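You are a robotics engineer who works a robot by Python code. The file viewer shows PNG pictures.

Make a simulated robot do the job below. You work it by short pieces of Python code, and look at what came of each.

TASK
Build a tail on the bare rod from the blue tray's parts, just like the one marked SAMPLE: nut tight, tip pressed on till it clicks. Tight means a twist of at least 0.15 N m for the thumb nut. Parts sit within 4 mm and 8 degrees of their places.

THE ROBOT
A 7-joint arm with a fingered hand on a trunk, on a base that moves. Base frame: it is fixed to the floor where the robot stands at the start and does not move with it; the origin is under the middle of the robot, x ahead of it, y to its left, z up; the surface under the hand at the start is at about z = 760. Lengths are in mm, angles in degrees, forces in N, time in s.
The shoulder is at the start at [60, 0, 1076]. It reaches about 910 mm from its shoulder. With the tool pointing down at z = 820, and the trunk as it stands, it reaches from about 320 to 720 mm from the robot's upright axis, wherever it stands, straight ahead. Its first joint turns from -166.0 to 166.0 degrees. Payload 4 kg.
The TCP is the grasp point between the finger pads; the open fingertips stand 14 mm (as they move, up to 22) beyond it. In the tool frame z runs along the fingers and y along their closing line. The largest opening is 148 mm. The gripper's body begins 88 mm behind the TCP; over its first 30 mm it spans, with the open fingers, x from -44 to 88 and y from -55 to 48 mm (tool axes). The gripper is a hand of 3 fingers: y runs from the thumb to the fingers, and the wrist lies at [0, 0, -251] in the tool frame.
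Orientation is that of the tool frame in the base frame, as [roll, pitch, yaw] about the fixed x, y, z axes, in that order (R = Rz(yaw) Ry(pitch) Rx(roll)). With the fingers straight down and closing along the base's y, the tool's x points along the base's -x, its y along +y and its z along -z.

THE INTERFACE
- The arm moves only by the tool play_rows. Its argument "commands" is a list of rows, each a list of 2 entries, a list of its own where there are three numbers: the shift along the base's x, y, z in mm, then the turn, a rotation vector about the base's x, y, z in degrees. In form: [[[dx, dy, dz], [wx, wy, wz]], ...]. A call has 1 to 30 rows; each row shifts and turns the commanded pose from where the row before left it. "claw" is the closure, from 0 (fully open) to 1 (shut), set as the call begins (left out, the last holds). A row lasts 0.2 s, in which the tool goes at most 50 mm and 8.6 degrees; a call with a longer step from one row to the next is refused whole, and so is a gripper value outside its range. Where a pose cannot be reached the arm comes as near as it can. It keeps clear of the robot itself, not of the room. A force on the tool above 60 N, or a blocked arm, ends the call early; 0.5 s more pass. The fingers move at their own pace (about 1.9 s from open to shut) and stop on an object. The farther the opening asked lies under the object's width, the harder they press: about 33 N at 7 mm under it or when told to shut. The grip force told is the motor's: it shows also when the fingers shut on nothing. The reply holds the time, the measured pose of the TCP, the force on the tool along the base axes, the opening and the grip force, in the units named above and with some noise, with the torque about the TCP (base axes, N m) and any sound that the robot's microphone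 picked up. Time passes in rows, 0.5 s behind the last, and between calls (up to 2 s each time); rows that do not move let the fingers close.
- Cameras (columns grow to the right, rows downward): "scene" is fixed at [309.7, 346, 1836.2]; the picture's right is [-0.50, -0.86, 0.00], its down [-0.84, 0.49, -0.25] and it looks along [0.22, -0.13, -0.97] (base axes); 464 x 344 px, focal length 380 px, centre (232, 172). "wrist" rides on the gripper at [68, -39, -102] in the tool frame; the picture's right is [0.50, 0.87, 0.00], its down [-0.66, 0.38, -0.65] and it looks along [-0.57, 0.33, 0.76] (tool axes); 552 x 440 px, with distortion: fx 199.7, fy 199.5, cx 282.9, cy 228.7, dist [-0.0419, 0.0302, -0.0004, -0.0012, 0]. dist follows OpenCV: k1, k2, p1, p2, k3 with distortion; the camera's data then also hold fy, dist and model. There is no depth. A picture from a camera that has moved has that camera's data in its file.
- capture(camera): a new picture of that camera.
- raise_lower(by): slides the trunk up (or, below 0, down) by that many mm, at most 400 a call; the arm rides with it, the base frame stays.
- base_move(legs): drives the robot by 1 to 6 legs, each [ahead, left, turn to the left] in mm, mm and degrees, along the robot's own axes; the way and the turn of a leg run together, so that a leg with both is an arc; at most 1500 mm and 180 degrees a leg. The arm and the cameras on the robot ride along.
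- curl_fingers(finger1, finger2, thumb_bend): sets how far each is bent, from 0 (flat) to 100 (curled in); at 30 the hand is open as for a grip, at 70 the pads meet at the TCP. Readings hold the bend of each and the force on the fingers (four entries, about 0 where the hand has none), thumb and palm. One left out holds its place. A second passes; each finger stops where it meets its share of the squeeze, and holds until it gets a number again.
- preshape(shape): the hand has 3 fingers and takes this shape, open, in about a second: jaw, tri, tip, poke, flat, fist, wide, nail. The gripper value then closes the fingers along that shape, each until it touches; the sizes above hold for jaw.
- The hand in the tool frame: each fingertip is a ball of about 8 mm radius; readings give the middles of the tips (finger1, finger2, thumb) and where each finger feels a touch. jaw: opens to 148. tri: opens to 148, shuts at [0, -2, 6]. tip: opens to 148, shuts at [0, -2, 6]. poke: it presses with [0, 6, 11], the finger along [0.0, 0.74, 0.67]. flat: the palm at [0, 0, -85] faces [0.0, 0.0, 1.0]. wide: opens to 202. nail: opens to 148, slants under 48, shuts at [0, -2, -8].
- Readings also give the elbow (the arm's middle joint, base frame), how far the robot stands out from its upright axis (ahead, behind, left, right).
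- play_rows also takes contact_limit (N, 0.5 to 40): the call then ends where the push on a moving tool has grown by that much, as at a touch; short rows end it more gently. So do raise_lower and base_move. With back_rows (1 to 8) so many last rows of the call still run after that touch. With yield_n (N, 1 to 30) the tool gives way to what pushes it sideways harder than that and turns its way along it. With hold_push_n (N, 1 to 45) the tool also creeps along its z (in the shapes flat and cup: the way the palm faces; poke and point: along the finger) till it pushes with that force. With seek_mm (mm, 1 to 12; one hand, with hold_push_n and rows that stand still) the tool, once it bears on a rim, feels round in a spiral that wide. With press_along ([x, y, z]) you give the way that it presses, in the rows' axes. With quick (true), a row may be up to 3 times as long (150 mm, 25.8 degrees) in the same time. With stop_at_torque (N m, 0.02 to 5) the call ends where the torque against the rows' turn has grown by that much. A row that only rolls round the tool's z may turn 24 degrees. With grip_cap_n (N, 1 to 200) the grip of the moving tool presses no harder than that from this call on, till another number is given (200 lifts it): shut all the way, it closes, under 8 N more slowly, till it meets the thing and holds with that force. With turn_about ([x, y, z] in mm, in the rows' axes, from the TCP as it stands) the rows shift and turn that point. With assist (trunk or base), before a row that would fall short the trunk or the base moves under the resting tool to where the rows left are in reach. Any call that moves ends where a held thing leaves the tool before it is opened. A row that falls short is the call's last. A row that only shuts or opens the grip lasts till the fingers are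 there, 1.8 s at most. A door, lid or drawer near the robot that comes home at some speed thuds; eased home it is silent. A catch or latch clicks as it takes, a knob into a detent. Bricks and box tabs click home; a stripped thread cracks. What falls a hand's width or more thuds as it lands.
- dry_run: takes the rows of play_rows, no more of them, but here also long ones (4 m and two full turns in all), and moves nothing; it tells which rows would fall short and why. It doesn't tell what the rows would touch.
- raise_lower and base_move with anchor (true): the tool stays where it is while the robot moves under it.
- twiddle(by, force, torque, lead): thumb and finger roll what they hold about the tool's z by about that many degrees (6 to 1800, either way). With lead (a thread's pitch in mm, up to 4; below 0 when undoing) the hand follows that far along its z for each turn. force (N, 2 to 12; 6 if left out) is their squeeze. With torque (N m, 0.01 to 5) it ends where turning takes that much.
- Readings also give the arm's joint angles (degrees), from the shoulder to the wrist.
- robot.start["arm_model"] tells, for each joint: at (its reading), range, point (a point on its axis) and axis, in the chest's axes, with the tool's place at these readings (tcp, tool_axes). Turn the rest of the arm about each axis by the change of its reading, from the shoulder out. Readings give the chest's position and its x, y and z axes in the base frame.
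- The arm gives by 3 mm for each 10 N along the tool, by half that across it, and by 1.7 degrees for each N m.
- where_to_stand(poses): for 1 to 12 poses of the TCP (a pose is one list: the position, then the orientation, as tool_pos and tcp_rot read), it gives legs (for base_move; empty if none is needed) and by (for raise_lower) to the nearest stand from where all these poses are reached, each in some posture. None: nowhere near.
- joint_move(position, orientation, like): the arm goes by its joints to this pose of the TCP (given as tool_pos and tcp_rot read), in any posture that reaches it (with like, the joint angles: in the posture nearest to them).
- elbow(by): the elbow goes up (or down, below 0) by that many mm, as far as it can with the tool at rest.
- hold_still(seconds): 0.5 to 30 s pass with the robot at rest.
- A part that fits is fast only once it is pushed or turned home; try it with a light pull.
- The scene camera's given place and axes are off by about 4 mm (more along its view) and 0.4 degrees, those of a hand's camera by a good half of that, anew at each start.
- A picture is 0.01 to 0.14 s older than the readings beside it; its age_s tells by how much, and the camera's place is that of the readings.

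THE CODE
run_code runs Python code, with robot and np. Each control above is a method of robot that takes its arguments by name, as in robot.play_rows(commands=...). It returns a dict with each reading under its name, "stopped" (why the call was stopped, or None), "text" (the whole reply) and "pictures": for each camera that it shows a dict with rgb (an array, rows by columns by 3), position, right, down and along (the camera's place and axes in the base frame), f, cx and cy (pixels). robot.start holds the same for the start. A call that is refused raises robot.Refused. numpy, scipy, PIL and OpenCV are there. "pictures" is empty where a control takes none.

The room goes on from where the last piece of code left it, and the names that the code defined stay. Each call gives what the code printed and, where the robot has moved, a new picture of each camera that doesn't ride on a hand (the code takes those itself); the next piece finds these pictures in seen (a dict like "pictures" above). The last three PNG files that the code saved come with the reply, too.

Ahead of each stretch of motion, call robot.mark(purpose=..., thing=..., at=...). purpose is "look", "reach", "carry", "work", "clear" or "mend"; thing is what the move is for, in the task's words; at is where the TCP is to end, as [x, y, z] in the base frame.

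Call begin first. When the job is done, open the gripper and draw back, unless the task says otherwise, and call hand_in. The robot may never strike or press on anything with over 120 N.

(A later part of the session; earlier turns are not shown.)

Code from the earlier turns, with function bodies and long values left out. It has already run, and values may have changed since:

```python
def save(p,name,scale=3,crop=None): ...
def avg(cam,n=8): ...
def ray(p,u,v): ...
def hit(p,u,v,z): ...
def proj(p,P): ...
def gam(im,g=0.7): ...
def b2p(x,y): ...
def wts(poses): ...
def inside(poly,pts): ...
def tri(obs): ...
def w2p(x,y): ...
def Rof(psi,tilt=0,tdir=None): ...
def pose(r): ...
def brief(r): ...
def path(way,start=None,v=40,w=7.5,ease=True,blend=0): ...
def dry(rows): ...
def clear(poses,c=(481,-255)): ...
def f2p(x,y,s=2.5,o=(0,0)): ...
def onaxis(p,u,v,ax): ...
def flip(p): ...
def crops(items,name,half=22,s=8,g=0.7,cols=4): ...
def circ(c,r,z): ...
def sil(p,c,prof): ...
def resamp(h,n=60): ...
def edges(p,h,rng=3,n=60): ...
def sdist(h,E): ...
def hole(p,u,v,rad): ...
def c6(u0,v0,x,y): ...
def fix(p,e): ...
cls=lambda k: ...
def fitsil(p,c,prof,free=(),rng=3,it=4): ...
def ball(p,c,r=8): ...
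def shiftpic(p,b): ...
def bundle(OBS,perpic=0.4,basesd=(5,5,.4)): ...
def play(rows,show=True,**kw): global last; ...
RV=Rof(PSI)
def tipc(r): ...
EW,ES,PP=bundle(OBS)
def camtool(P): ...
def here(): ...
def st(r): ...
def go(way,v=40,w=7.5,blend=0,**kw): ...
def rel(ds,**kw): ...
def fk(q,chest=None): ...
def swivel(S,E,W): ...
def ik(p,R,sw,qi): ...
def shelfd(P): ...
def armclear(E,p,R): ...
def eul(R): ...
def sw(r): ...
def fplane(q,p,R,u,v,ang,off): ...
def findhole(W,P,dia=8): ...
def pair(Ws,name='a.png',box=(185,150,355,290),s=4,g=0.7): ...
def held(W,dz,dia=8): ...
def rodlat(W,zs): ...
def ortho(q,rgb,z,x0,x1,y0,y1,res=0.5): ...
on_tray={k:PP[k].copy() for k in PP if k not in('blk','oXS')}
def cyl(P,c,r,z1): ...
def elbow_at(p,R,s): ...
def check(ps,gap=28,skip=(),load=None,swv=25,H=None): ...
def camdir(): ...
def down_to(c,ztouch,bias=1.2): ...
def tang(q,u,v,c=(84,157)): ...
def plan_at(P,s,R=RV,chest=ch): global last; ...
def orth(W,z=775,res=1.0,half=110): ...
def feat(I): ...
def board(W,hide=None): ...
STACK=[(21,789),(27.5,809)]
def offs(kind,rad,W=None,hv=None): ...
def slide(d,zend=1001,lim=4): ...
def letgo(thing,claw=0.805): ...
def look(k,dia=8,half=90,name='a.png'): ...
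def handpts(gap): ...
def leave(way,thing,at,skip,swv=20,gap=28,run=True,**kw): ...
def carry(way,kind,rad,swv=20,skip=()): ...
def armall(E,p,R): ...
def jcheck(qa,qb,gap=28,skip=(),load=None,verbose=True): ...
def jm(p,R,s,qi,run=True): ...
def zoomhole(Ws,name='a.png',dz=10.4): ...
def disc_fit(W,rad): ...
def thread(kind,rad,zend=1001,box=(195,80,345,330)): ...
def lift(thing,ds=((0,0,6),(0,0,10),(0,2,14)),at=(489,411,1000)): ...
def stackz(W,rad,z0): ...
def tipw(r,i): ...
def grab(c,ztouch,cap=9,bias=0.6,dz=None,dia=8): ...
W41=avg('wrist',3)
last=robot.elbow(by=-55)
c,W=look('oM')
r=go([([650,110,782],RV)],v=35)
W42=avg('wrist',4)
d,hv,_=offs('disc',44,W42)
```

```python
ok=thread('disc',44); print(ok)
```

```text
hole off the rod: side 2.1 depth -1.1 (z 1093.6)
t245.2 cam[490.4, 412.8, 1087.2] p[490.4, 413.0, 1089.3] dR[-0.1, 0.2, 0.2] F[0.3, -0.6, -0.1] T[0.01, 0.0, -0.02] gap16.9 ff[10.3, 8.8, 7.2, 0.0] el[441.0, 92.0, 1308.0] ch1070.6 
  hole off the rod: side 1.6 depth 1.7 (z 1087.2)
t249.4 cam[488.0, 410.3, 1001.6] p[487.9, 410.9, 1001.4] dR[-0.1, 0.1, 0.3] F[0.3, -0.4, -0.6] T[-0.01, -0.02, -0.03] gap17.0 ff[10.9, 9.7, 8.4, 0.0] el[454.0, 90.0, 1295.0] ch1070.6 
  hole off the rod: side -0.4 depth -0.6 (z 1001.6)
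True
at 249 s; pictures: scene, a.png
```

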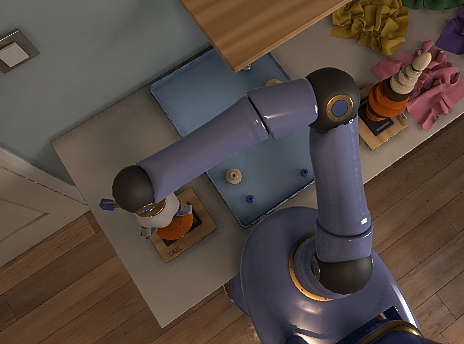

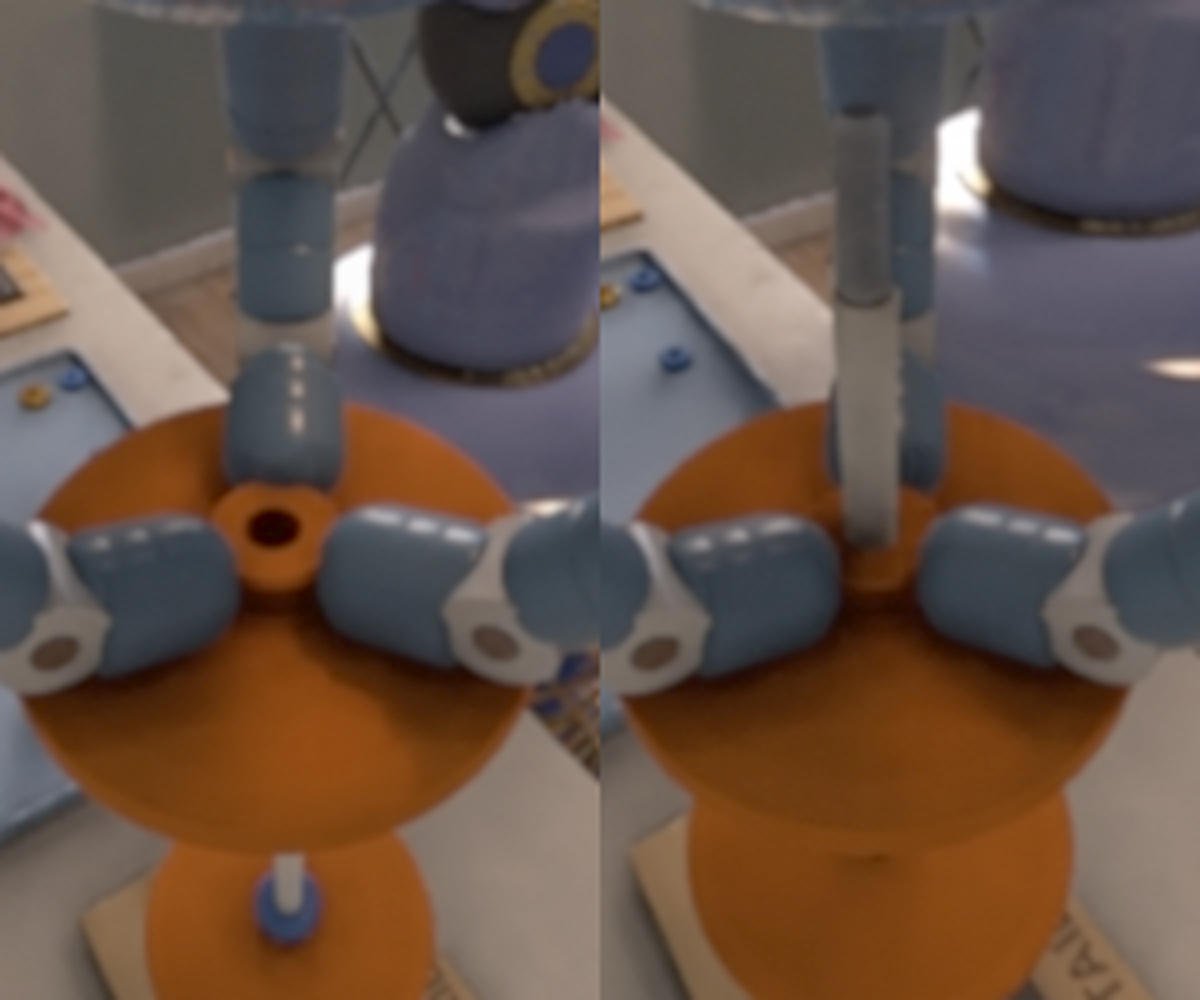

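```python
Wl=letgo('third large orange disc'); pair([Wl],'b.png',box=(185,190,355,390),s=4); STACK.append((44,932)); print('hub top',stackz(Wl,43.5,932))
c=PP['s5']; way=[([505,340,1095],RV),([485,70,860],RV),([c[0]+5,c[1]+3,806],RV),([c[0],c[1],787],RV)]
p,R=here(); rows,ps=path([([p[0],p[1],1106],R)]+way+[([c[0],c[1],764],RV)],start=(p,R),blend=.6); t=dry(rows)
assert 'every row' in t['text']
leave(way,'blue spacer',[c[0],c[1],765],('s5',),swv=-60,claw=0.815)
c,W=look('s5',half=110)
```

```text
t250.7 cam[488.2, 410.4, 1001.7] p[488.0, 411.0, 1001.4] dR[-0.0, 0.1, 0.3] F[0.6, 0.2, 0.0] T[0.02, -0.03, 0.0] gap28.7 ff[0.1, 0.0, 0.1, 0.0] el[454.0, 90.0, 1295.0] ch1070.6 mean force: [-0.1, -0.09, 0.07]
hub top [9.341e+02 4.300e+01 3.000e-01]
DRY every row is in reach
fingertips at the last pose, as now bent (base frame): [[457.0, 29.0, 773.0], [424.0, 10.0, 773.0], [424.0, 48.0, 773.0]]
18 {'rod': 9}
t254.7 cam[434.4, 27.6, 786.3] p[434.9, 27.4, 787.7] dR[0.1, -0.2, -0.2] F[-0.2, -0.7, 0.0] T[-0.01, -0.02, -0.03] gap27.6 ff[0.1, 0.1, 0.0, 0.0] el[196.0, -182.0, 1122.0] ch1076.4 
swivel -77 shelf 190.0
s5 [435.6  26.  774.6] hand [434.4  27.6 786.3]
at 255 s; pictures: scene, b.png, a.png
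```

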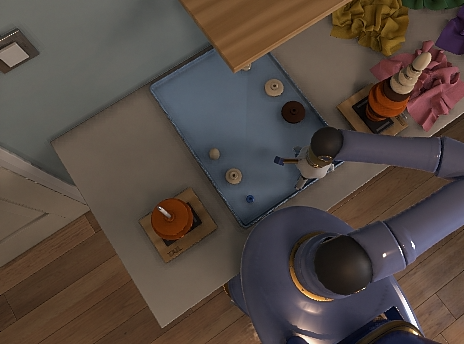

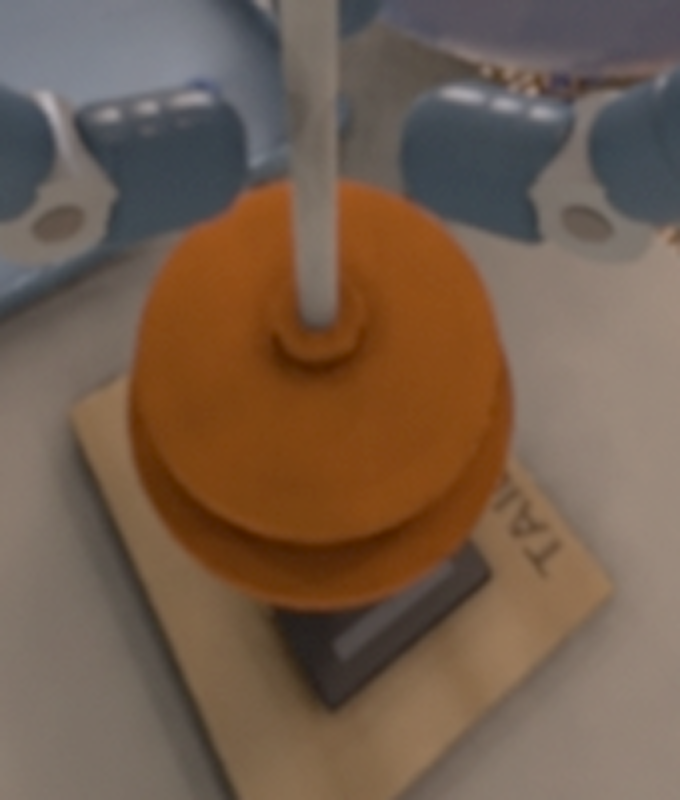

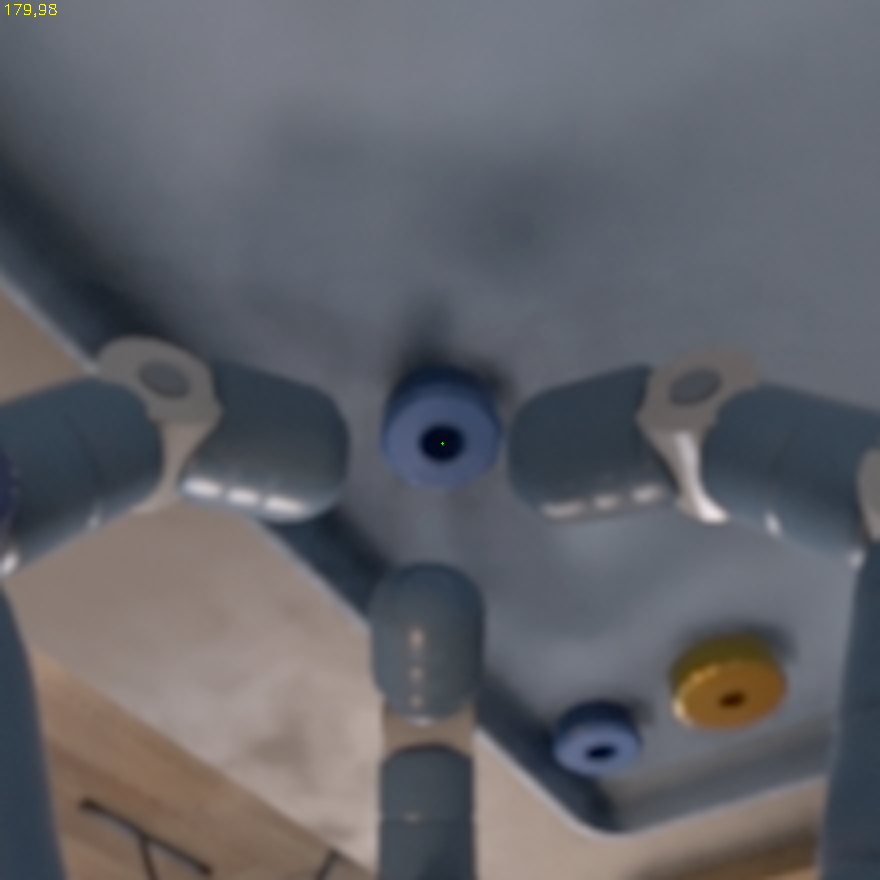

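```python
r=grab(c+[0.6,0,0],763.5,bias=0.3); del on_tray['s5']; lift('blue spacer',((0,0,6),(1,0,10),(4,2,14)))
carry([([480,80,880],RV),([505,330,1095],RV)],'sp',11,swv=-70)
ok=thread('sp',11); print(ok)
```

```text
t256.8 cam[437.3, 26.4, 764.1] p[436.2, 26.8, 762.7] dR[-0.1, -0.1, -0.2] F[-0.6, -0.8, 2.1] T[0.01, 0.03, 0.0] gap27.8 ff[1.2, 0.0, 0.3, 0.0] el[204.0, -182.0, 1107.0] ch1078.8 stopped in row 8: the force on the tool changed by as much as was asked; the commanded pose now lies on the row's line, as far along as the tool got
  off centre [0.7 0.2 0. ]
t258.3 cam[437.2, 25.5, 761.2] p[436.0, 25.6, 763.4] dR[-0.1, -0.1, -0.1] F[-0.3, -0.1, 0.3] T[0.0, 0.01, 0.0] gap19.1 ff[6.1, 6.9, 5.2, 0.0] el[204.0, -182.0, 1107.0] ch1078.9 mean force: [0.42, -0.01, 0.24]
(array([-0.27036797, -0.84111571, -9.3       ]), np.float64(16.360495895253226)) [[8.8, 6.4, -8.0], [-9.3, 5.8, -8.5], [-0.9, -11.0, -9.7]]
t259.3 cam[441.2, 28.2, 792.9] p[440.7, 26.9, 791.7] dR[-0.0, -0.2, -0.1] F[-0.5, 0.0, 0.5] T[0.02, -0.02, 0.0] gap19.1 ff[6.1, 6.8, 5.0, 0.0] el[204.0, -181.0, 1128.0] ch1078.8 
15 {'rod': 12}
t262.7 cam[490.4, 411.2, 1085.0] p[489.6, 410.5, 1085.5] dR[-0.1, 0.2, -0.4] F[0.4, -0.2, -0.9] T[0.02, -0.02, -0.01] gap19.1 ff[8.0, 10.0, 7.4, 0.0] el[430.0, 89.0, 1328.0] ch1078.5 
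  hole off the rod: side 0.3 depth -3.1 (z 1085.0)
t263.6 cam[489.8, 412.7, 1081.2] p[490.9, 414.5, 1080.9] dR[0.1, 0.3, -0.2] F[-0.5, -0.5, 0.0] T[-0.01, -0.05, 0.01] gap19.1 ff[8.0, 10.0, 7.4, 0.0] el[433.0, 96.0, 1322.0] ch1078.5 
  hole off the rod: side -0.2 depth 0.2 (z 1081.2)
t265.9 cam[491.0, 412.1, 1049.1] p[489.9, 412.8, 1050.0] dR[0.1, 0.2, -0.3] F[0.5, -1.1, 1.0] T[0.02, 0.0, 0.02] gap18.7 ff[10.6, 10.2, 8.9, 0.1] el[437.0, 96.0, 1320.0] ch1078.5 stopped in row 10: the force on the tool changed by as much as was asked; the commanded pose now lies on the row's line, as far along as the tool got
  hole off the rod: side -0.1 depth -0.4 (z 1049.1)
t267.2 cam[491.0, 412.3, 1048.9] p[489.9, 412.9, 1049.8] dR[0.1, 0.2, -0.3] F[0.5, 0.0, 4.2] T[0.02, -0.03, 0.01] gap18.7 ff[9.6, 10.4, 8.6, 0.1] el[438.0, 93.0, 1322.0] ch1078.5 
t268.5 cam[489.5, 412.2, 1048.2] p[489.8, 413.0, 1047.5] dR[0.1, 0.2, -0.1] F[-0.3, -1.8, 0.0] T[-0.01, 0.02, 0.0] gap18.4 ff[11.3, 11.7, 7.2, 0.1] el[438.0, 93.0, 1322.0] ch1078.4 stopped in row 4: the force on the tool changed by as much as was asked; the commanded pose now lies on the row's line, as far along as the tool got
  hole off the rod: side -0.5 depth -0.1 (z 1048.2)
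t269.8 cam[490.6, 412.7, 1043.7] p[491.8, 414.1, 1043.6] dR[0.1, 0.2, -0.2] F[-0.7, -0.3, 0.5] T[-0.03, -0.01, 0.02] gap18.4 ff[11.1, 11.7, 7.6, 0.1] el[436.0, 93.0, 1323.0] ch1078.5 
t272.4 cam[491.4, 411.9, 1000.6] p[490.8, 414.3, 1001.2] dR[0.1, 0.2, -0.2] F[-0.6, -0.2, 0.1] T[0.0, 0.01, -0.01] gap18.4 ff[11.0, 11.4, 8.0, 0.0] el[445.0, 99.0, 1314.0] ch1078.5 
  hole off the rod: side 0.0 depth -0.3 (z 1000.6)
True
at 272 s; pictures: scene, a.png
```

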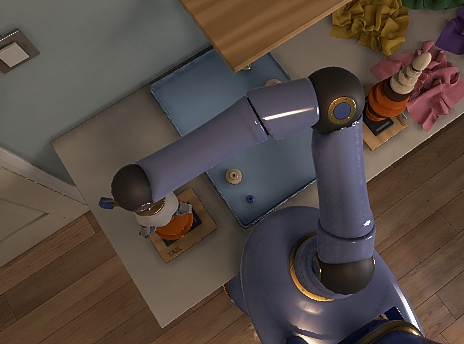

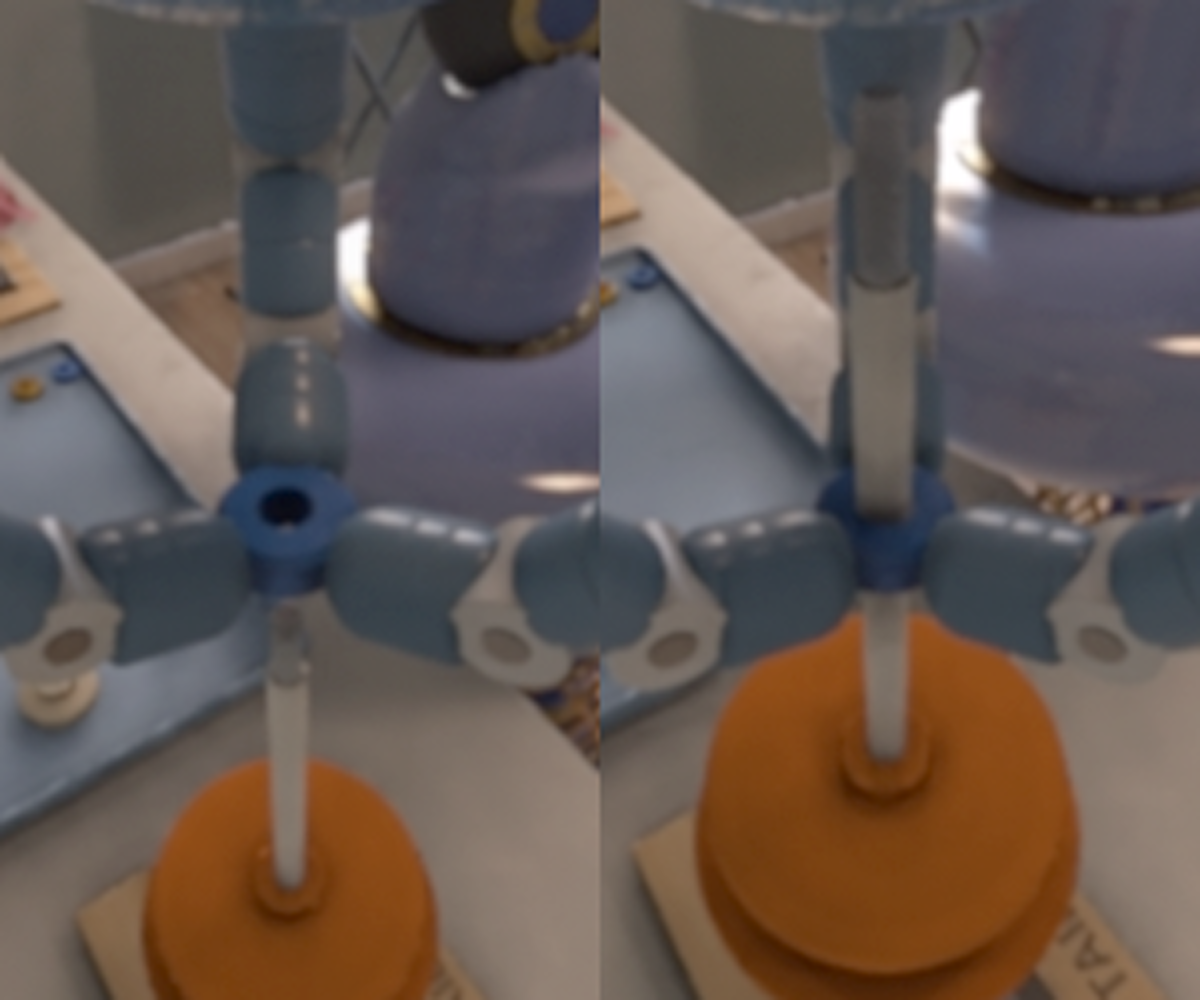

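```python
Wl=letgo('blue spacer'); pair([Wl],'b.png',box=(185,190,355,390),s=4); STACK.append((11,944))
c=PP['bS']; way=[([505,335,1095],RV),([560,20,860],RV),([c[0]-5,c[1]+3,808],RV),([c[0],c[1],796],RV)]
p,R=here(); rows,ps=path([([p[0],p[1],1106],R)]+way,start=(p,R),blend=.6)
for s in(-50,-80): print(min(armall(elbow_at(a,b,s)[0],a,b)['sample'] for a,b in ps),min(armall(elbow_at(a,b,s)[0],a,b)['shelf'] for a,b in ps))
leave(way,'small brown disc',[c[0],c[1],776],('bS',),swv=-60); print(armall(last['elbow'],*here()))
c,W=look('bS',half=110)
```

```text
t273.9 cam[491.5, 412.1, 1000.7] p[490.9, 414.4, 1001.4] dR[0.1, 0.2, -0.2] F[0.0, 0.0, -0.2] T[-0.02, -0.03, -0.01] gap28.1 ff[0.0, 0.1, 0.0, 0.0] el[445.0, 99.0, 1314.0] ch1078.5 mean force: [-0.16, -0.49, -0.08]
90 29.0
67 29.0
19 {'rod': 9, 'shelf': 29, 'cL': 36}
t278.4 cam[608.6, -49.0, 797.1] p[608.4, -48.2, 795.2] dR[0.1, 0.3, -0.1] F[-1.0, 0.0, -0.1] T[-0.02, 0.0, 0.02] gap28.2 ff[0.0, 0.1, 0.0, 0.0] el[314.0, -165.0, 1118.0] ch1080.2 
swivel -76 shelf 30.0
{'shelf': np.float64(30.0), 'sample': 67, 'rod': 307}
bS [608.7 -49.9 783.9] hand [608.6 -49.  797.1]
at 278 s; pictures: scene, b.png, a.png
```

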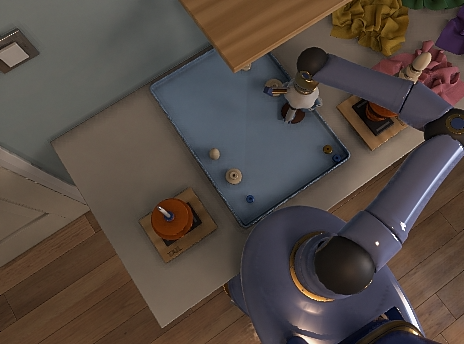

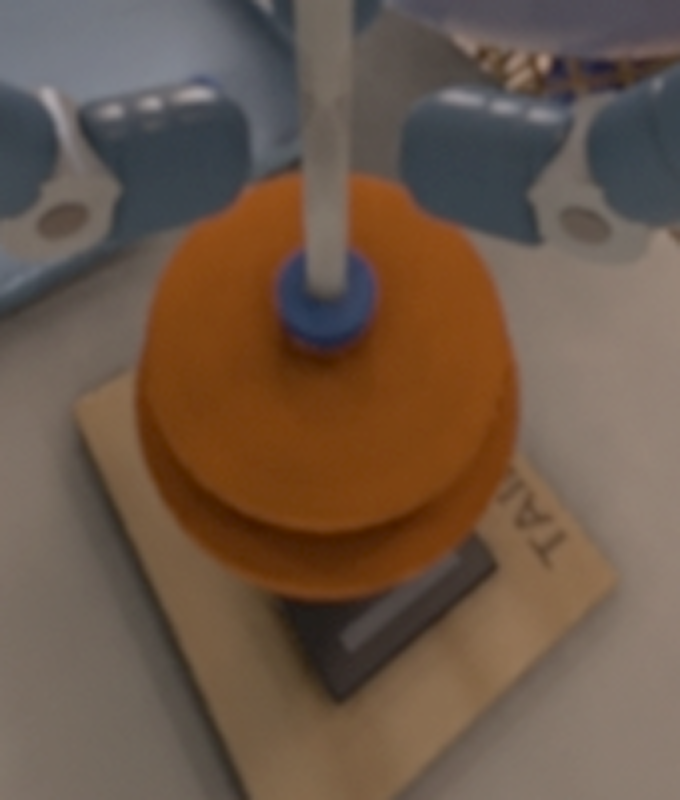

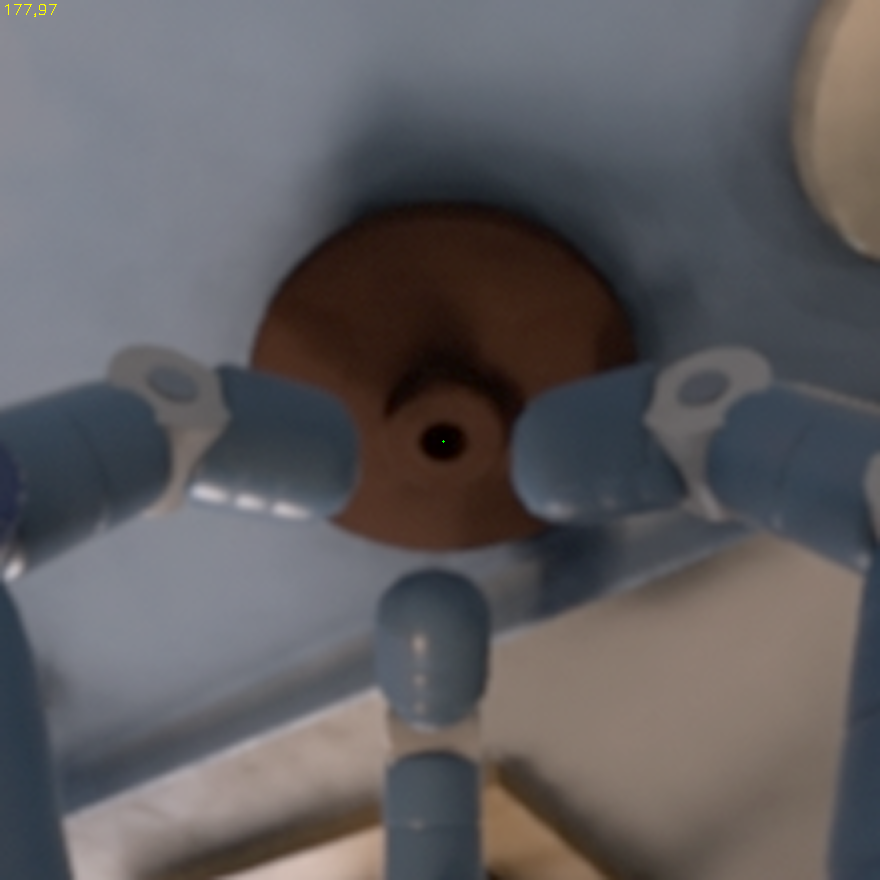

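```python
r=grab(c,775,cap=10); del on_tray['bS']; lift('small brown disc',((0,0,6),(-4,2,10),(-12,6,10)))
carry([([550,20,860],RV),([510,320,1108],RV)],'disc',35,swv=-70)
ok=thread('disc',35); print(ok)
```

```text
t280.3 cam[608.5, -49.0, 774.4] p[608.0, -47.7, 776.3] dR[0.0, 0.2, -0.2] F[0.6, -0.3, 1.9] T[0.0, -0.03, 0.0] gap28.7 ff[1.0, 0.1, 1.0, 0.1] el[318.0, -164.0, 1116.0] ch1080.1 stopped in row 7: the force on the tool changed by as much as was asked; the commanded pose now lies on the row's line, as far along as the tool got
  off centre [2.6 1.3 0. ]
t281.0 cam[611.2, -48.7, 777.0] p[610.3, -46.1, 776.6] dR[0.1, 0.2, -0.2] F[-0.1, 0.1, -1.0] T[-0.04, 0.01, -0.06] gap28.6 ff[0.1, 0.1, 0.0, 0.1] el[321.0, -165.0, 1115.0] ch1080.2 
  off centre [-0.2  0.8  0. ]
t283.0 cam[610.8, -48.1, 776.0] p[611.2, -47.2, 776.7] dR[0.0, 0.1, -0.2] F[-0.9, 0.2, 0.9] T[0.0, -0.03, 0.0] gap18.2 ff[7.3, 7.9, 6.6, 0.0] el[321.0, -165.0, 1115.0] ch1080.2 mean force: [-0.5, -0.1, 2.61]
(array([-0.36293039, -0.03887788, -9.1       ]), np.float64(16.262850138037845)) [[7.8, 6.3, -6.2], [-9.5, 6.0, -5.6], [-2.2, -10.8, -5.7]]
t284.1 cam[592.7, -38.8, 802.3] p[592.5, -38.5, 801.8] dR[-0.1, 0.0, -0.3] F[0.3, -0.4, -0.1] T[-0.01, 0.01, -0.03] gap18.0 ff[7.2, 7.6, 6.3, 0.1] el[301.0, -162.0, 1137.0] ch1080.1 
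17 {'rod': 10}
t287.9 cam[492.5, 414.0, 1094.1] p[493.3, 414.4, 1095.6] dR[0.0, 0.1, 0.3] F[-0.1, -0.2, -0.9] T[0.01, -0.02, 0.0] gap17.9 ff[8.2, 8.8, 7.7, 0.0] el[414.0, 97.0, 1341.0] ch1080.4 
  hole off the rod: side 1.0 depth 3.0 (z 1094.1)
t288.6 cam[488.4, 410.9, 1088.3] p[489.4, 411.1, 1089.4] dR[0.3, 0.1, 0.2] F[-0.4, -0.3, 0.0] T[-0.01, -0.01, -0.02] gap17.9 ff[8.2, 8.9, 7.9, 0.1] el[414.0, 92.0, 1342.0] ch1080.3 
  hole off the rod: side 0.5 depth -1.8 (z 1088.3)
t292.8 cam[490.6, 410.6, 1001.6] p[490.2, 412.7, 1002.0] dR[0.1, 0.1, 0.3] F[-0.5, 0.5, -0.7] T[0.01, 0.02, -0.01] gap17.9 ff[8.4, 9.5, 7.9, 0.0] el[431.0, 100.0, 1331.0] ch1080.3 
  hole off the rod: side 0.2 depth -0.1 (z 1001.6)
True
at 293 s; pictures: scene, a.png
```

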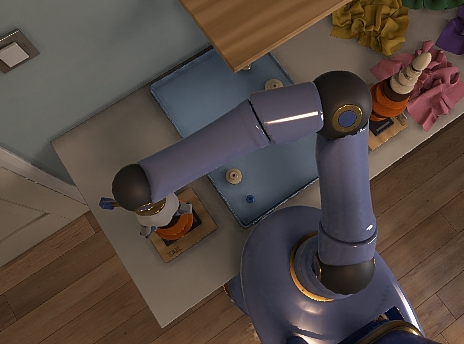

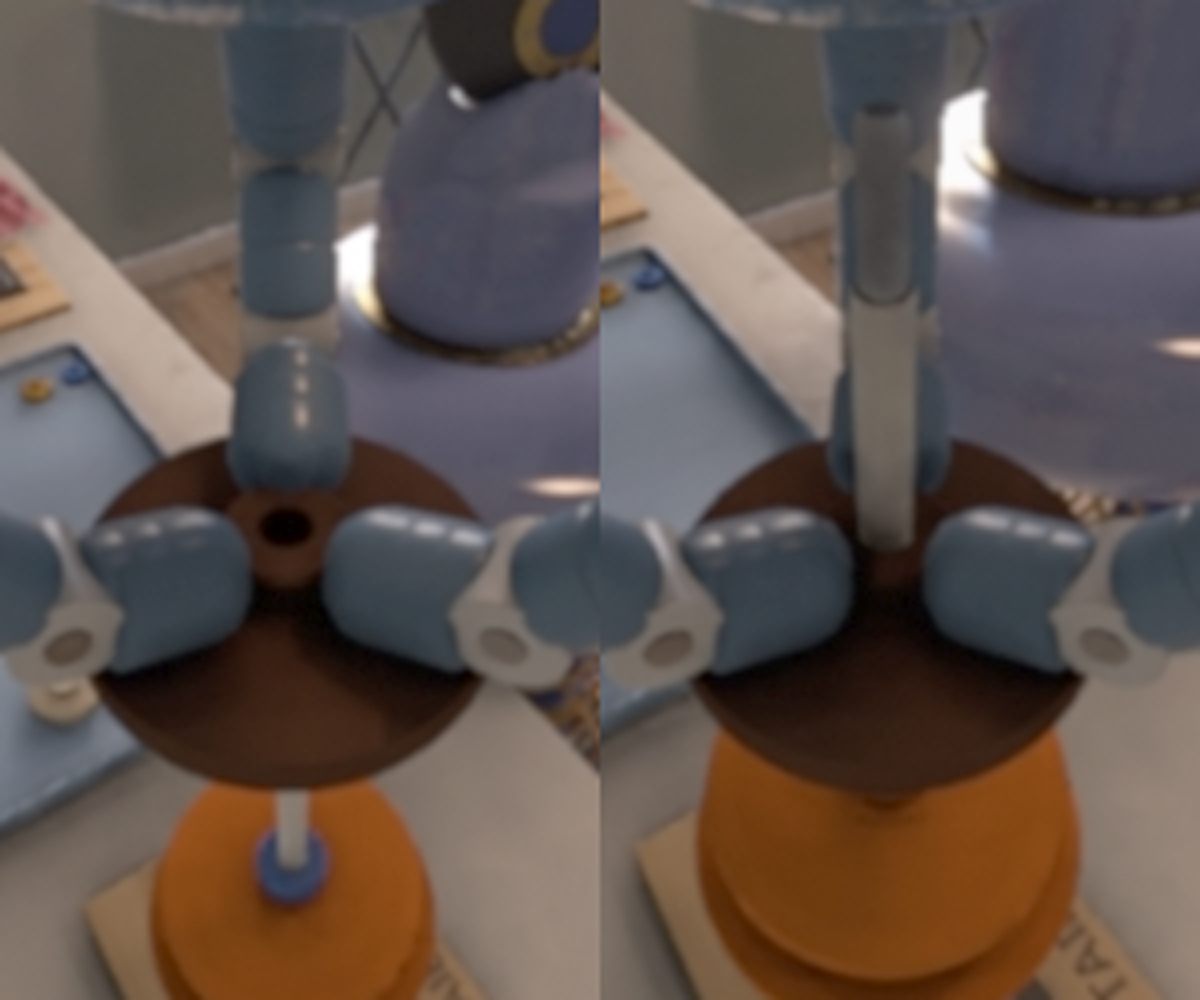

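```python
Wl=letgo('small brown disc'); pair([Wl],'b.png',box=(185,190,355,390),s=4); STACK.append((35,964)); print('hub top',stackz(Wl,35,964))
c=PP['s6']; t=c[:2]+33*np.array([.5,.866])
way=[([505,335,1095],RV),([485,10,860],RV),([t[0]+3,t[1]+3,806],RV),([t[0],t[1],788],RV)]
p,R=here(); rows,ps=path([([p[0],p[1],1106],R)]+way+[([t[0],t[1],774],RV),([t[0]+25,t[1]+65,774],RV)],start=(p,R),blend=.6); assert 'every row' in dry(rows)['text']
leave(way,'blue spacer',[t[0],t[1],775],('s6',),swv=-70,claw=0.665,gap=50)
W43=avg('wrist',3); c,uv=findhole(W43,PP['s6']); print(c,tipw(last,1),last['fingertips']); crops([(W43,*uv,[uv])],'a.png',half=110,s=4,cols=1)
```

```text
t294.1 cam[490.6, 410.6, 1002.0] p[490.3, 412.8, 1002.3] dR[0.2, 0.1, 0.3] F[0.3, -0.7, -0.4] T[0.01, 0.01, -0.01] gap28.2 ff[0.0, 0.0, 0.1, 0.0] el[427.0, 101.0, 1329.0] ch1080.3 mean force: [0.23, -0.17, -0.11]
hub top [9.637e+02 3.480e+01 4.000e-01]
DRY every row is in reach
fingertips at the last pose, as now bent (base frame): [[487.0, 17.0, 784.0], [453.0, -1.0, 783.0], [454.0, 36.0, 783.0]]
19 {'rod': 13, 'nut': 15}
t298.4 cam[440.8, -47.4, 789.8] p[441.6, -45.3, 789.0] dR[-0.2, -0.2, -0.2] F[-0.2, 0.7, 0.5] T[-0.05, -0.01, -0.01] gap49.6 ff[0.0, 0.0, 0.1, 0.0] el[158.0, -173.0, 1146.0] ch1079.1 
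swivel -72 shelf 188.0
[434.35821365 -71.29005174 774.59079539] [424.53842695 -75.9959235  797.21575866] [[27.5, 16.7, -7.2], [-28.3, 16.8, -7.4], [0.4, -34.0, -6.4]]
at 298 s; pictures: scene, b.png, a.png
```

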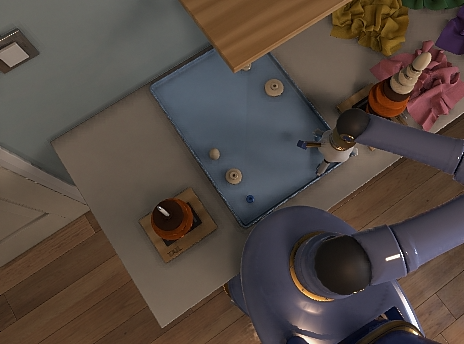

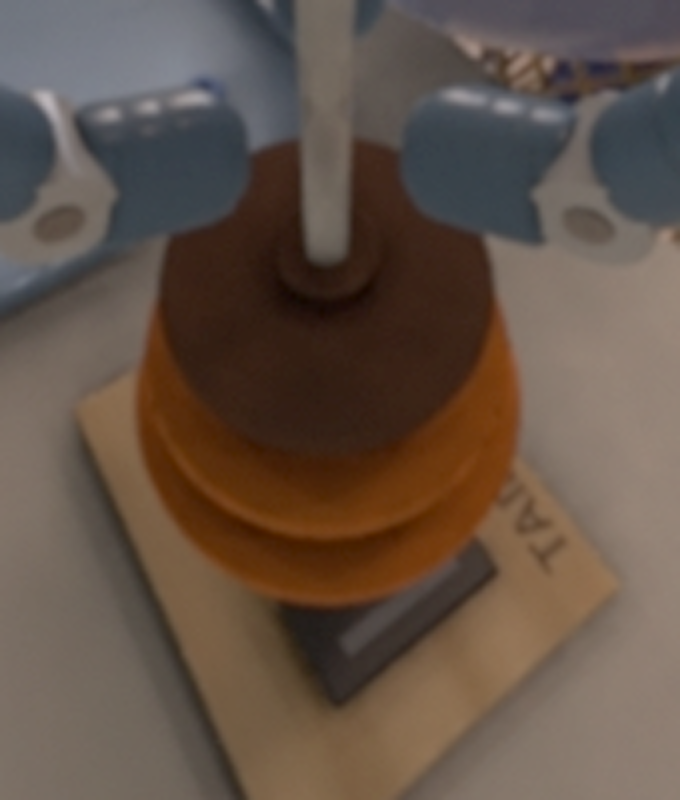

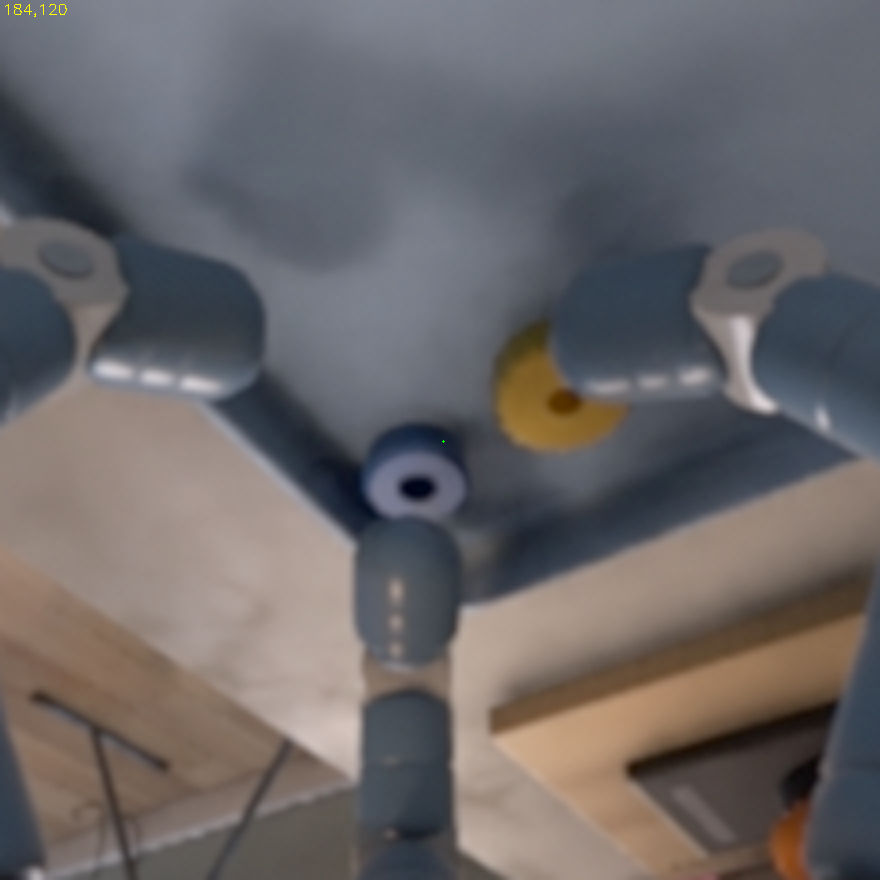

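```python
c=hit(fix(W43,EW),*hole(W43,184+418/4,120+487/4,6),774.3); d=c-tipw(last,1); print(c,d)
robot.mark(purpose='work',thing='blue spacer',at=[466,18,775])
r=rel([(d[0],d[1],-5),(0,0,-4),(0,0,-3),(0,0,-2),(0,0,-2),(0,0,-2),(0,0,-2)],contact_limit=2); print(r.get('touch'),tipw(r,1))
assert r['stopped'] and 771<here()[0][2]<778 and r['finger forces'][1]>0.3
r=rel([(0,0,0),(0.5,3,0),(1,7,0),(1,10,0),(3,10,0),(6,10,0),(8,8,0),(6,5,0),(3,2,0)],hold_push_n=2.5)
W44=avg('wrist',3); print(tipw(r,1),r.get('touch')); pair([W44],box=(175,130,365,300),s=5)
```

```text
[423.55083219 -80.37510445 774.3       ] [ -0.98759477  -4.37918095 -22.91575866]
t300.1 cam[439.0, -52.1, 775.5] p[438.9, -51.4, 773.3] dR[-0.2, -0.1, -0.2] F[0.5, 0.8, 1.8] T[-0.01, 0.02, -0.01] gap49.5 ff[0.0, 1.4, 0.0, 0.1] el[158.0, -176.0, 1141.0] ch1079.2 stopped in row 6: the force on the tool changed by as much as was asked; the commanded pose now lies on the row's line, as far along as the tool got
[None, [-26.6, 9.9, 0.9], None] [422.60848582 -80.74367368 782.965764  ]
t302.9 cam[466.7, 1.7, 774.8] p[467.2, 3.5, 775.1] dR[-0.3, -0.1, -0.1] F[0.0, 0.5, 2.0] T[-0.07, 0.03, 0.03] gap50.3 ff[0.1, 1.4, 0.0, 0.1] el[220.0, -178.0, 1138.0] ch1079.1 
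[450.49117828 -26.93818013 782.21816587] [None, [-27.3, 9.7, 1.3], None]
at 303 s; pictures: scene, a.png
```

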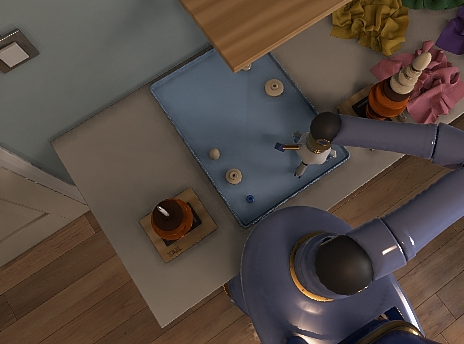

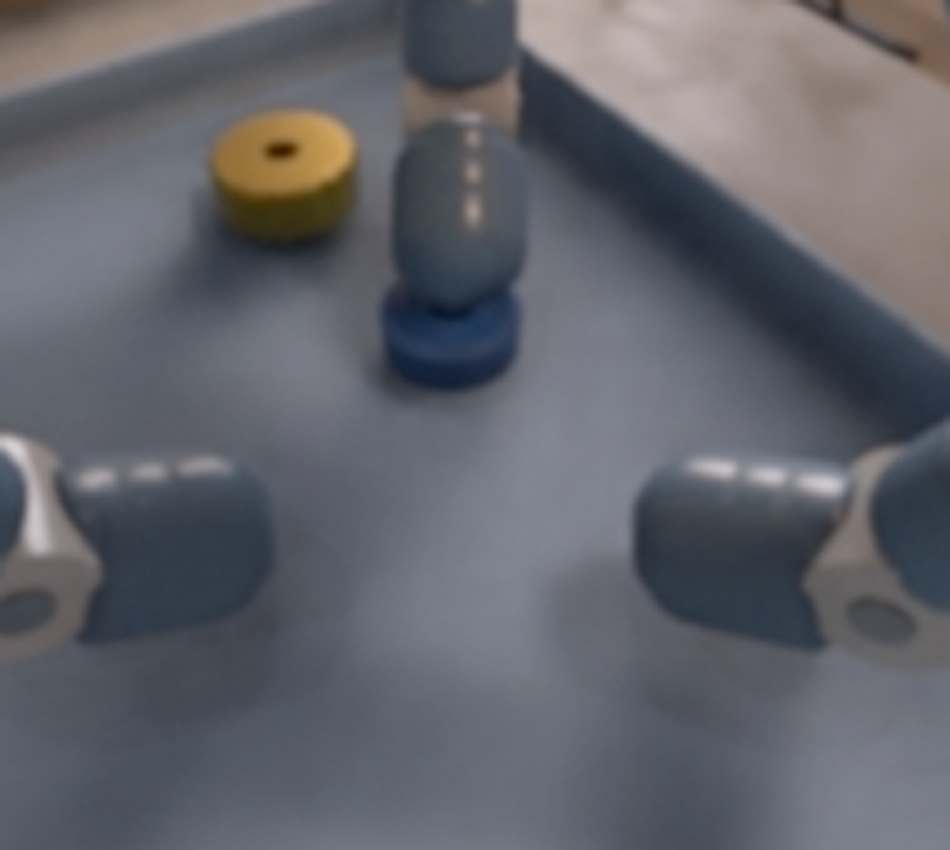

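```python
on_tray['s6']=np.r_[tipw(last,1)[:2]+[0.8,-0.5],774.6]; c=on_tray['s6']
robot.mark(purpose='reach',thing='blue spacer',at=[round(c[0]),round(c[1]),764])
r=rel([(0,0,8)])
r=go([([c[0],c[1],784],RV)],v=12,claw=0.805)
c,W=look('s6'); print(check([(np.array([c[0],c[1],z]),RV) for z in(787,764)],skip=('s6',),swv=-70))
```

```text
t303.8 cam[467.6, 0.8, 782.9] p[467.9, 2.2, 782.3] dR[-0.3, -0.2, -0.2] F[1.0, -0.6, 0.0] T[-0.07, 0.01, 0.01] gap49.9 ff[0.0, 0.0, 0.1, 0.0] el[217.0, -177.0, 1142.0] ch1079.1 
t305.1 cam[450.2, -28.0, 782.7] p[450.2, -25.8, 783.0] dR[0.1, 0.1, 0.1] F[0.1, -0.1, 0.3] T[0.05, -0.01, 0.03] gap30.6 ff[0.0, 0.0, 0.0, 0.0] el[186.0, -177.0, 1145.0] ch1080.3 
s6 [451.  -25.8 774.6] hand [450.2 -28.  782.7]
{'nut': 7}
at 305 s; pictures: scene, a.png
```

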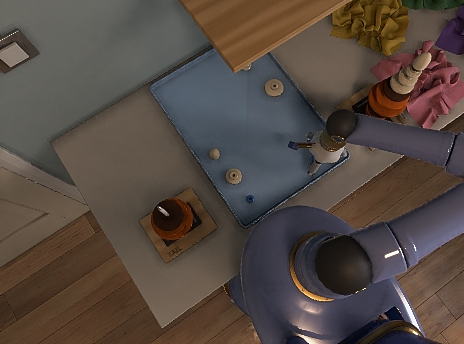

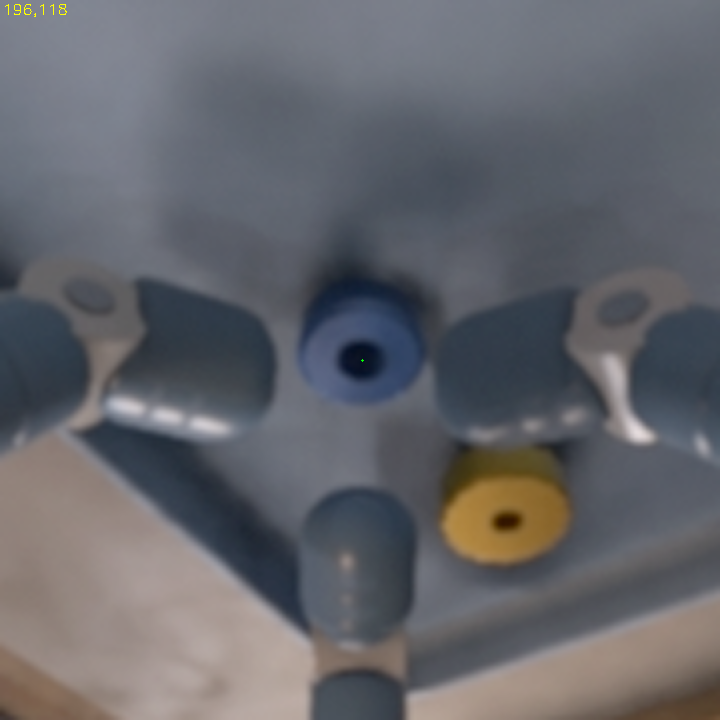

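```python
r=grab(c,763.5,bias=0); del on_tray['s6']; lift('blue spacer',((0,0,6),(1,0,10),(3,3,14)))
carry([([485,50,880],RV),([505,330,1095],RV)],'sp',11,swv=-70)
ok=thread('sp',11); print(ok)
```

```text
t307.2 cam[453.1, -23.9, 762.3] p[453.3, -23.5, 763.6] dR[0.0, -0.1, 0.1] F[-0.1, 0.1, 0.6] T[-0.03, -0.05, 0.0] gap28.9 ff[0.1, 0.7, 0.0, 0.0] el[193.0, -179.0, 1136.0] ch1080.2 stopped in row 8: the force on the tool changed by as much as was asked; the commanded pose now lies on the row's line, as far along as the tool got
  off centre [1.1 1.1 0. ]
t309.1 cam[453.1, -25.4, 763.0] p[452.4, -25.1, 763.1] dR[0.1, 0.0, 0.2] F[-0.3, -0.1, 2.5] T[0.0, 0.01, 0.01] gap18.9 ff[6.9, 7.2, 7.9, 0.0] el[193.0, -179.0, 1136.0] ch1080.3 mean force: [-0.27, 0.5, 1.84]
(array([-0.21040384,  0.03794544, -9.06666667]), np.float64(16.539283817129952)) [[10.3, 6.0, -7.3], [-10.7, 3.9, -7.8], [-0.1, -10.7, -7.9]]
t310.2 cam[456.4, -22.1, 793.0] p[457.1, -20.4, 791.2] dR[0.0, -0.0, 0.2] F[0.7, 0.5, 0.2] T[-0.03, -0.03, 0.02] gap18.5 ff[6.1, 6.3, 6.8, 0.0] el[196.0, -170.0, 1157.0] ch1080.2 
16 {'rod': 12, 'nut': 24}
t313.8 cam[488.1, 411.2, 1082.4] p[488.0, 411.9, 1083.8] dR[0.0, 0.0, 0.2] F[0.2, 0.5, 0.3] T[-0.03, 0.06, 0.03] gap18.1 ff[8.3, 8.4, 10.5, 0.1] el[409.0, 95.0, 1347.0] ch1080.5 
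  hole off the rod: side -0.9 depth -2.0 (z 1082.4)
t314.5 cam[491.1, 413.2, 1077.6] p[492.0, 413.6, 1077.9] dR[0.0, -0.0, 0.2] F[-0.8, -0.9, 0.5] T[0.02, 0.0, 0.04] gap17.8 ff[8.5, 8.5, 11.4, 0.0] el[411.0, 98.0, 1347.0] ch1080.4 
  hole off the rod: side 0.2 depth 1.6 (z 1077.6)
t318.3 cam[489.4, 411.2, 1001.2] p[490.8, 411.6, 1002.0] dR[-0.0, 0.1, 0.2] F[0.3, -0.9, 1.0] T[-0.03, 0.02, 0.0] gap17.5 ff[8.8, 9.1, 9.6, 0.0] el[424.0, 107.0, 1336.0] ch1080.4 
  hole off the rod: side 0.7 depth 0.4 (z 1001.2)
True
at 318 s; pictures: scene, a.png
```

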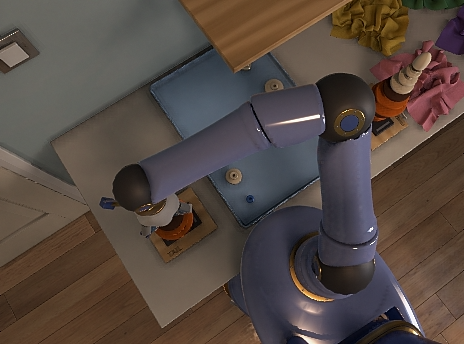

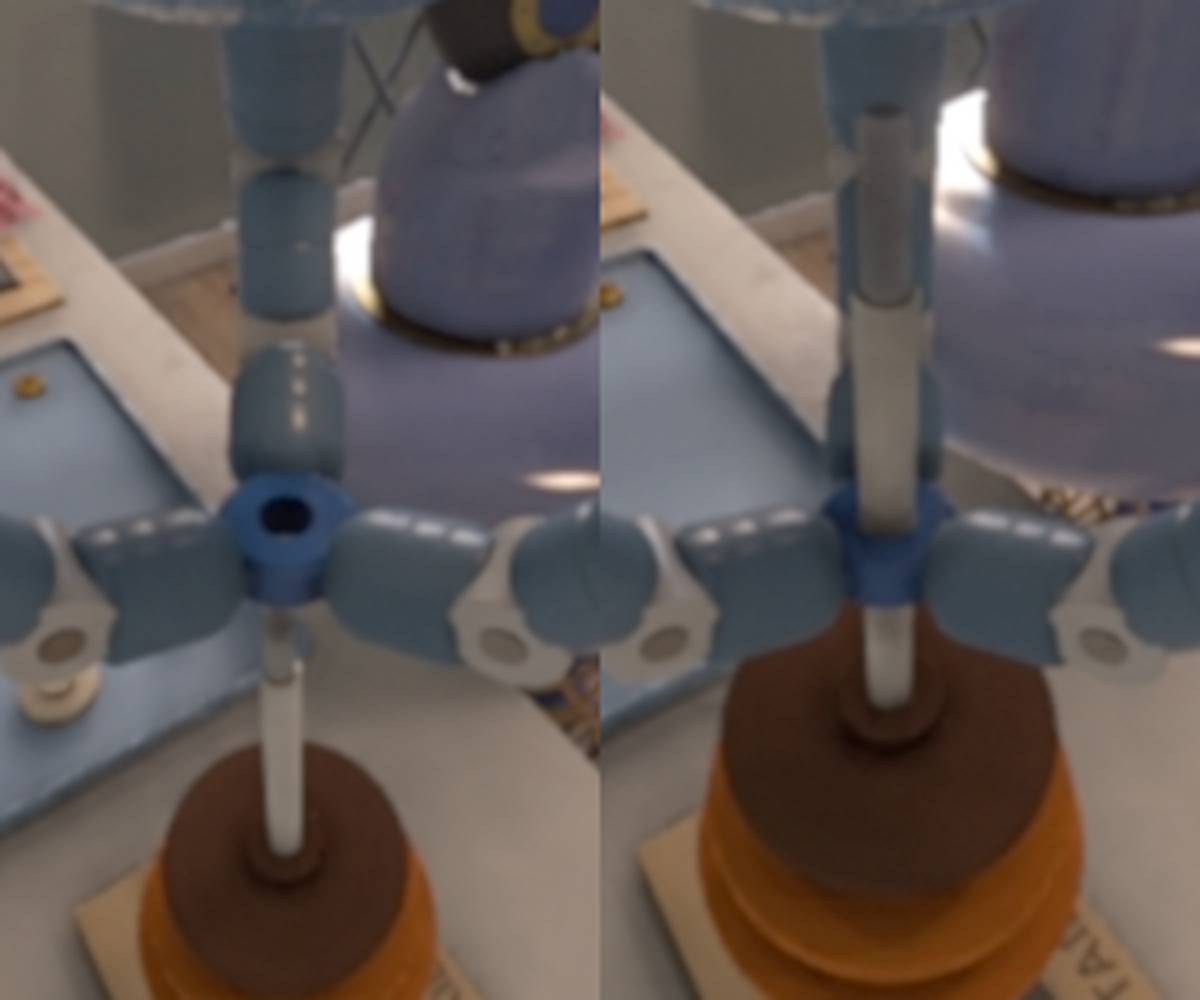

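```python
Wl=letgo('blue spacer'); pair([Wl],'b.png',box=(185,190,355,390),s=4); STACK.append((11,974))
leave([([510,340,1095],RV),([550,140,900],RV)],'large cream disc',[706,-40,776],('cL',),swv=-50)
jm([590,30,792],RV,-110,[70,100,90,110,-100,90,110],run=False)
for s in(-90,-105):
  for P in([590,30,792],[630,5,790],[670,-20,789],[706,-40,789],[706,-40,776]):
    P=np.array(P,float); E,L=elbow_at(P,RV,s); print(s,P,E.round(),round(L),armall(E,P,RV))
```

```text
t319.7 cam[489.5, 411.1, 1001.3] p[491.0, 411.5, 1002.2] dR[-0.0, 0.1, 0.2] F[0.4, -0.1, -0.5] T[-0.01, -0.02, 0.0] gap27.7 ff[0.0, 0.0, 0.1, 0.0] el[424.0, 107.0, 1336.0] ch1080.4 mean force: [-0.33, 0.09, 0.04]
13 {'rod': 9}
t322.8 cam[550.5, 138.0, 901.3] p[550.4, 137.4, 900.6] dR[0.2, -0.1, -0.3] F[-0.5, 0.1, -0.2] T[0.01, 0.02, -0.02] gap28.7 ff[0.0, 0.0, 0.1, 0.0] el[352.0, -96.0, 1258.0] ch1080.4 
swivel -60 shelf 58.0
arm {'shelf': np.float64(30.0), 'sample': 83, 'rod': 248, 'hand-shelf': 84} hand {}
-90 [590.  30. 792.] [ 327. -161. 1061.] 403 {'shelf': np.float64(44.0), 'sample': 86, 'rod': 304}
-90 [630.   5. 790.] [ 346. -153. 1060.] 449 {'shelf': np.float64(21.0), 'sample': 73, 'rod': 304}
-90 [670. -20. 789.] [ 369. -142. 1059.] 495 {'shelf': np.float64(13.0), 'sample': 65, 'rod': 304}
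-90 [706. -40. 789.] [ 393. -128. 1060.] 536 {'shelf': np.float64(10.0), 'sample': 64, 'rod': 304}
-90 [706. -40. 776.] [ 393. -127. 1053.] 537 {'shelf': np.float64(23.0), 'sample': 62, 'rod': 304}
-105 [590.  30. 792.] [ 324. -151.  993.] 403 {'shelf': np.float64(44.0), 'sample': 84, 'rod': 304}
-105 [630.   5. 790.] [ 344. -144.  997.] 449 {'shelf': np.float64(21.0), 'sample': 71, 'rod': 304}
-105 [670. -20. 789.] [ 367. -133. 1002.] 495 {'shelf': np.float64(13.0), 'sample': 62, 'rod': 304}
-105 [706. -40. 789.] [ 392. -120. 1009.] 536 {'shelf': np.float64(13.0), 'sample': 61, 'rod': 304}
-105 [706. -40. 776.] [ 391. -119. 1003.] 537 {'shelf': np.float64(26.0), 'sample': 61, 'rod': 304}
at 323 s; pictures: scene, b.png
```

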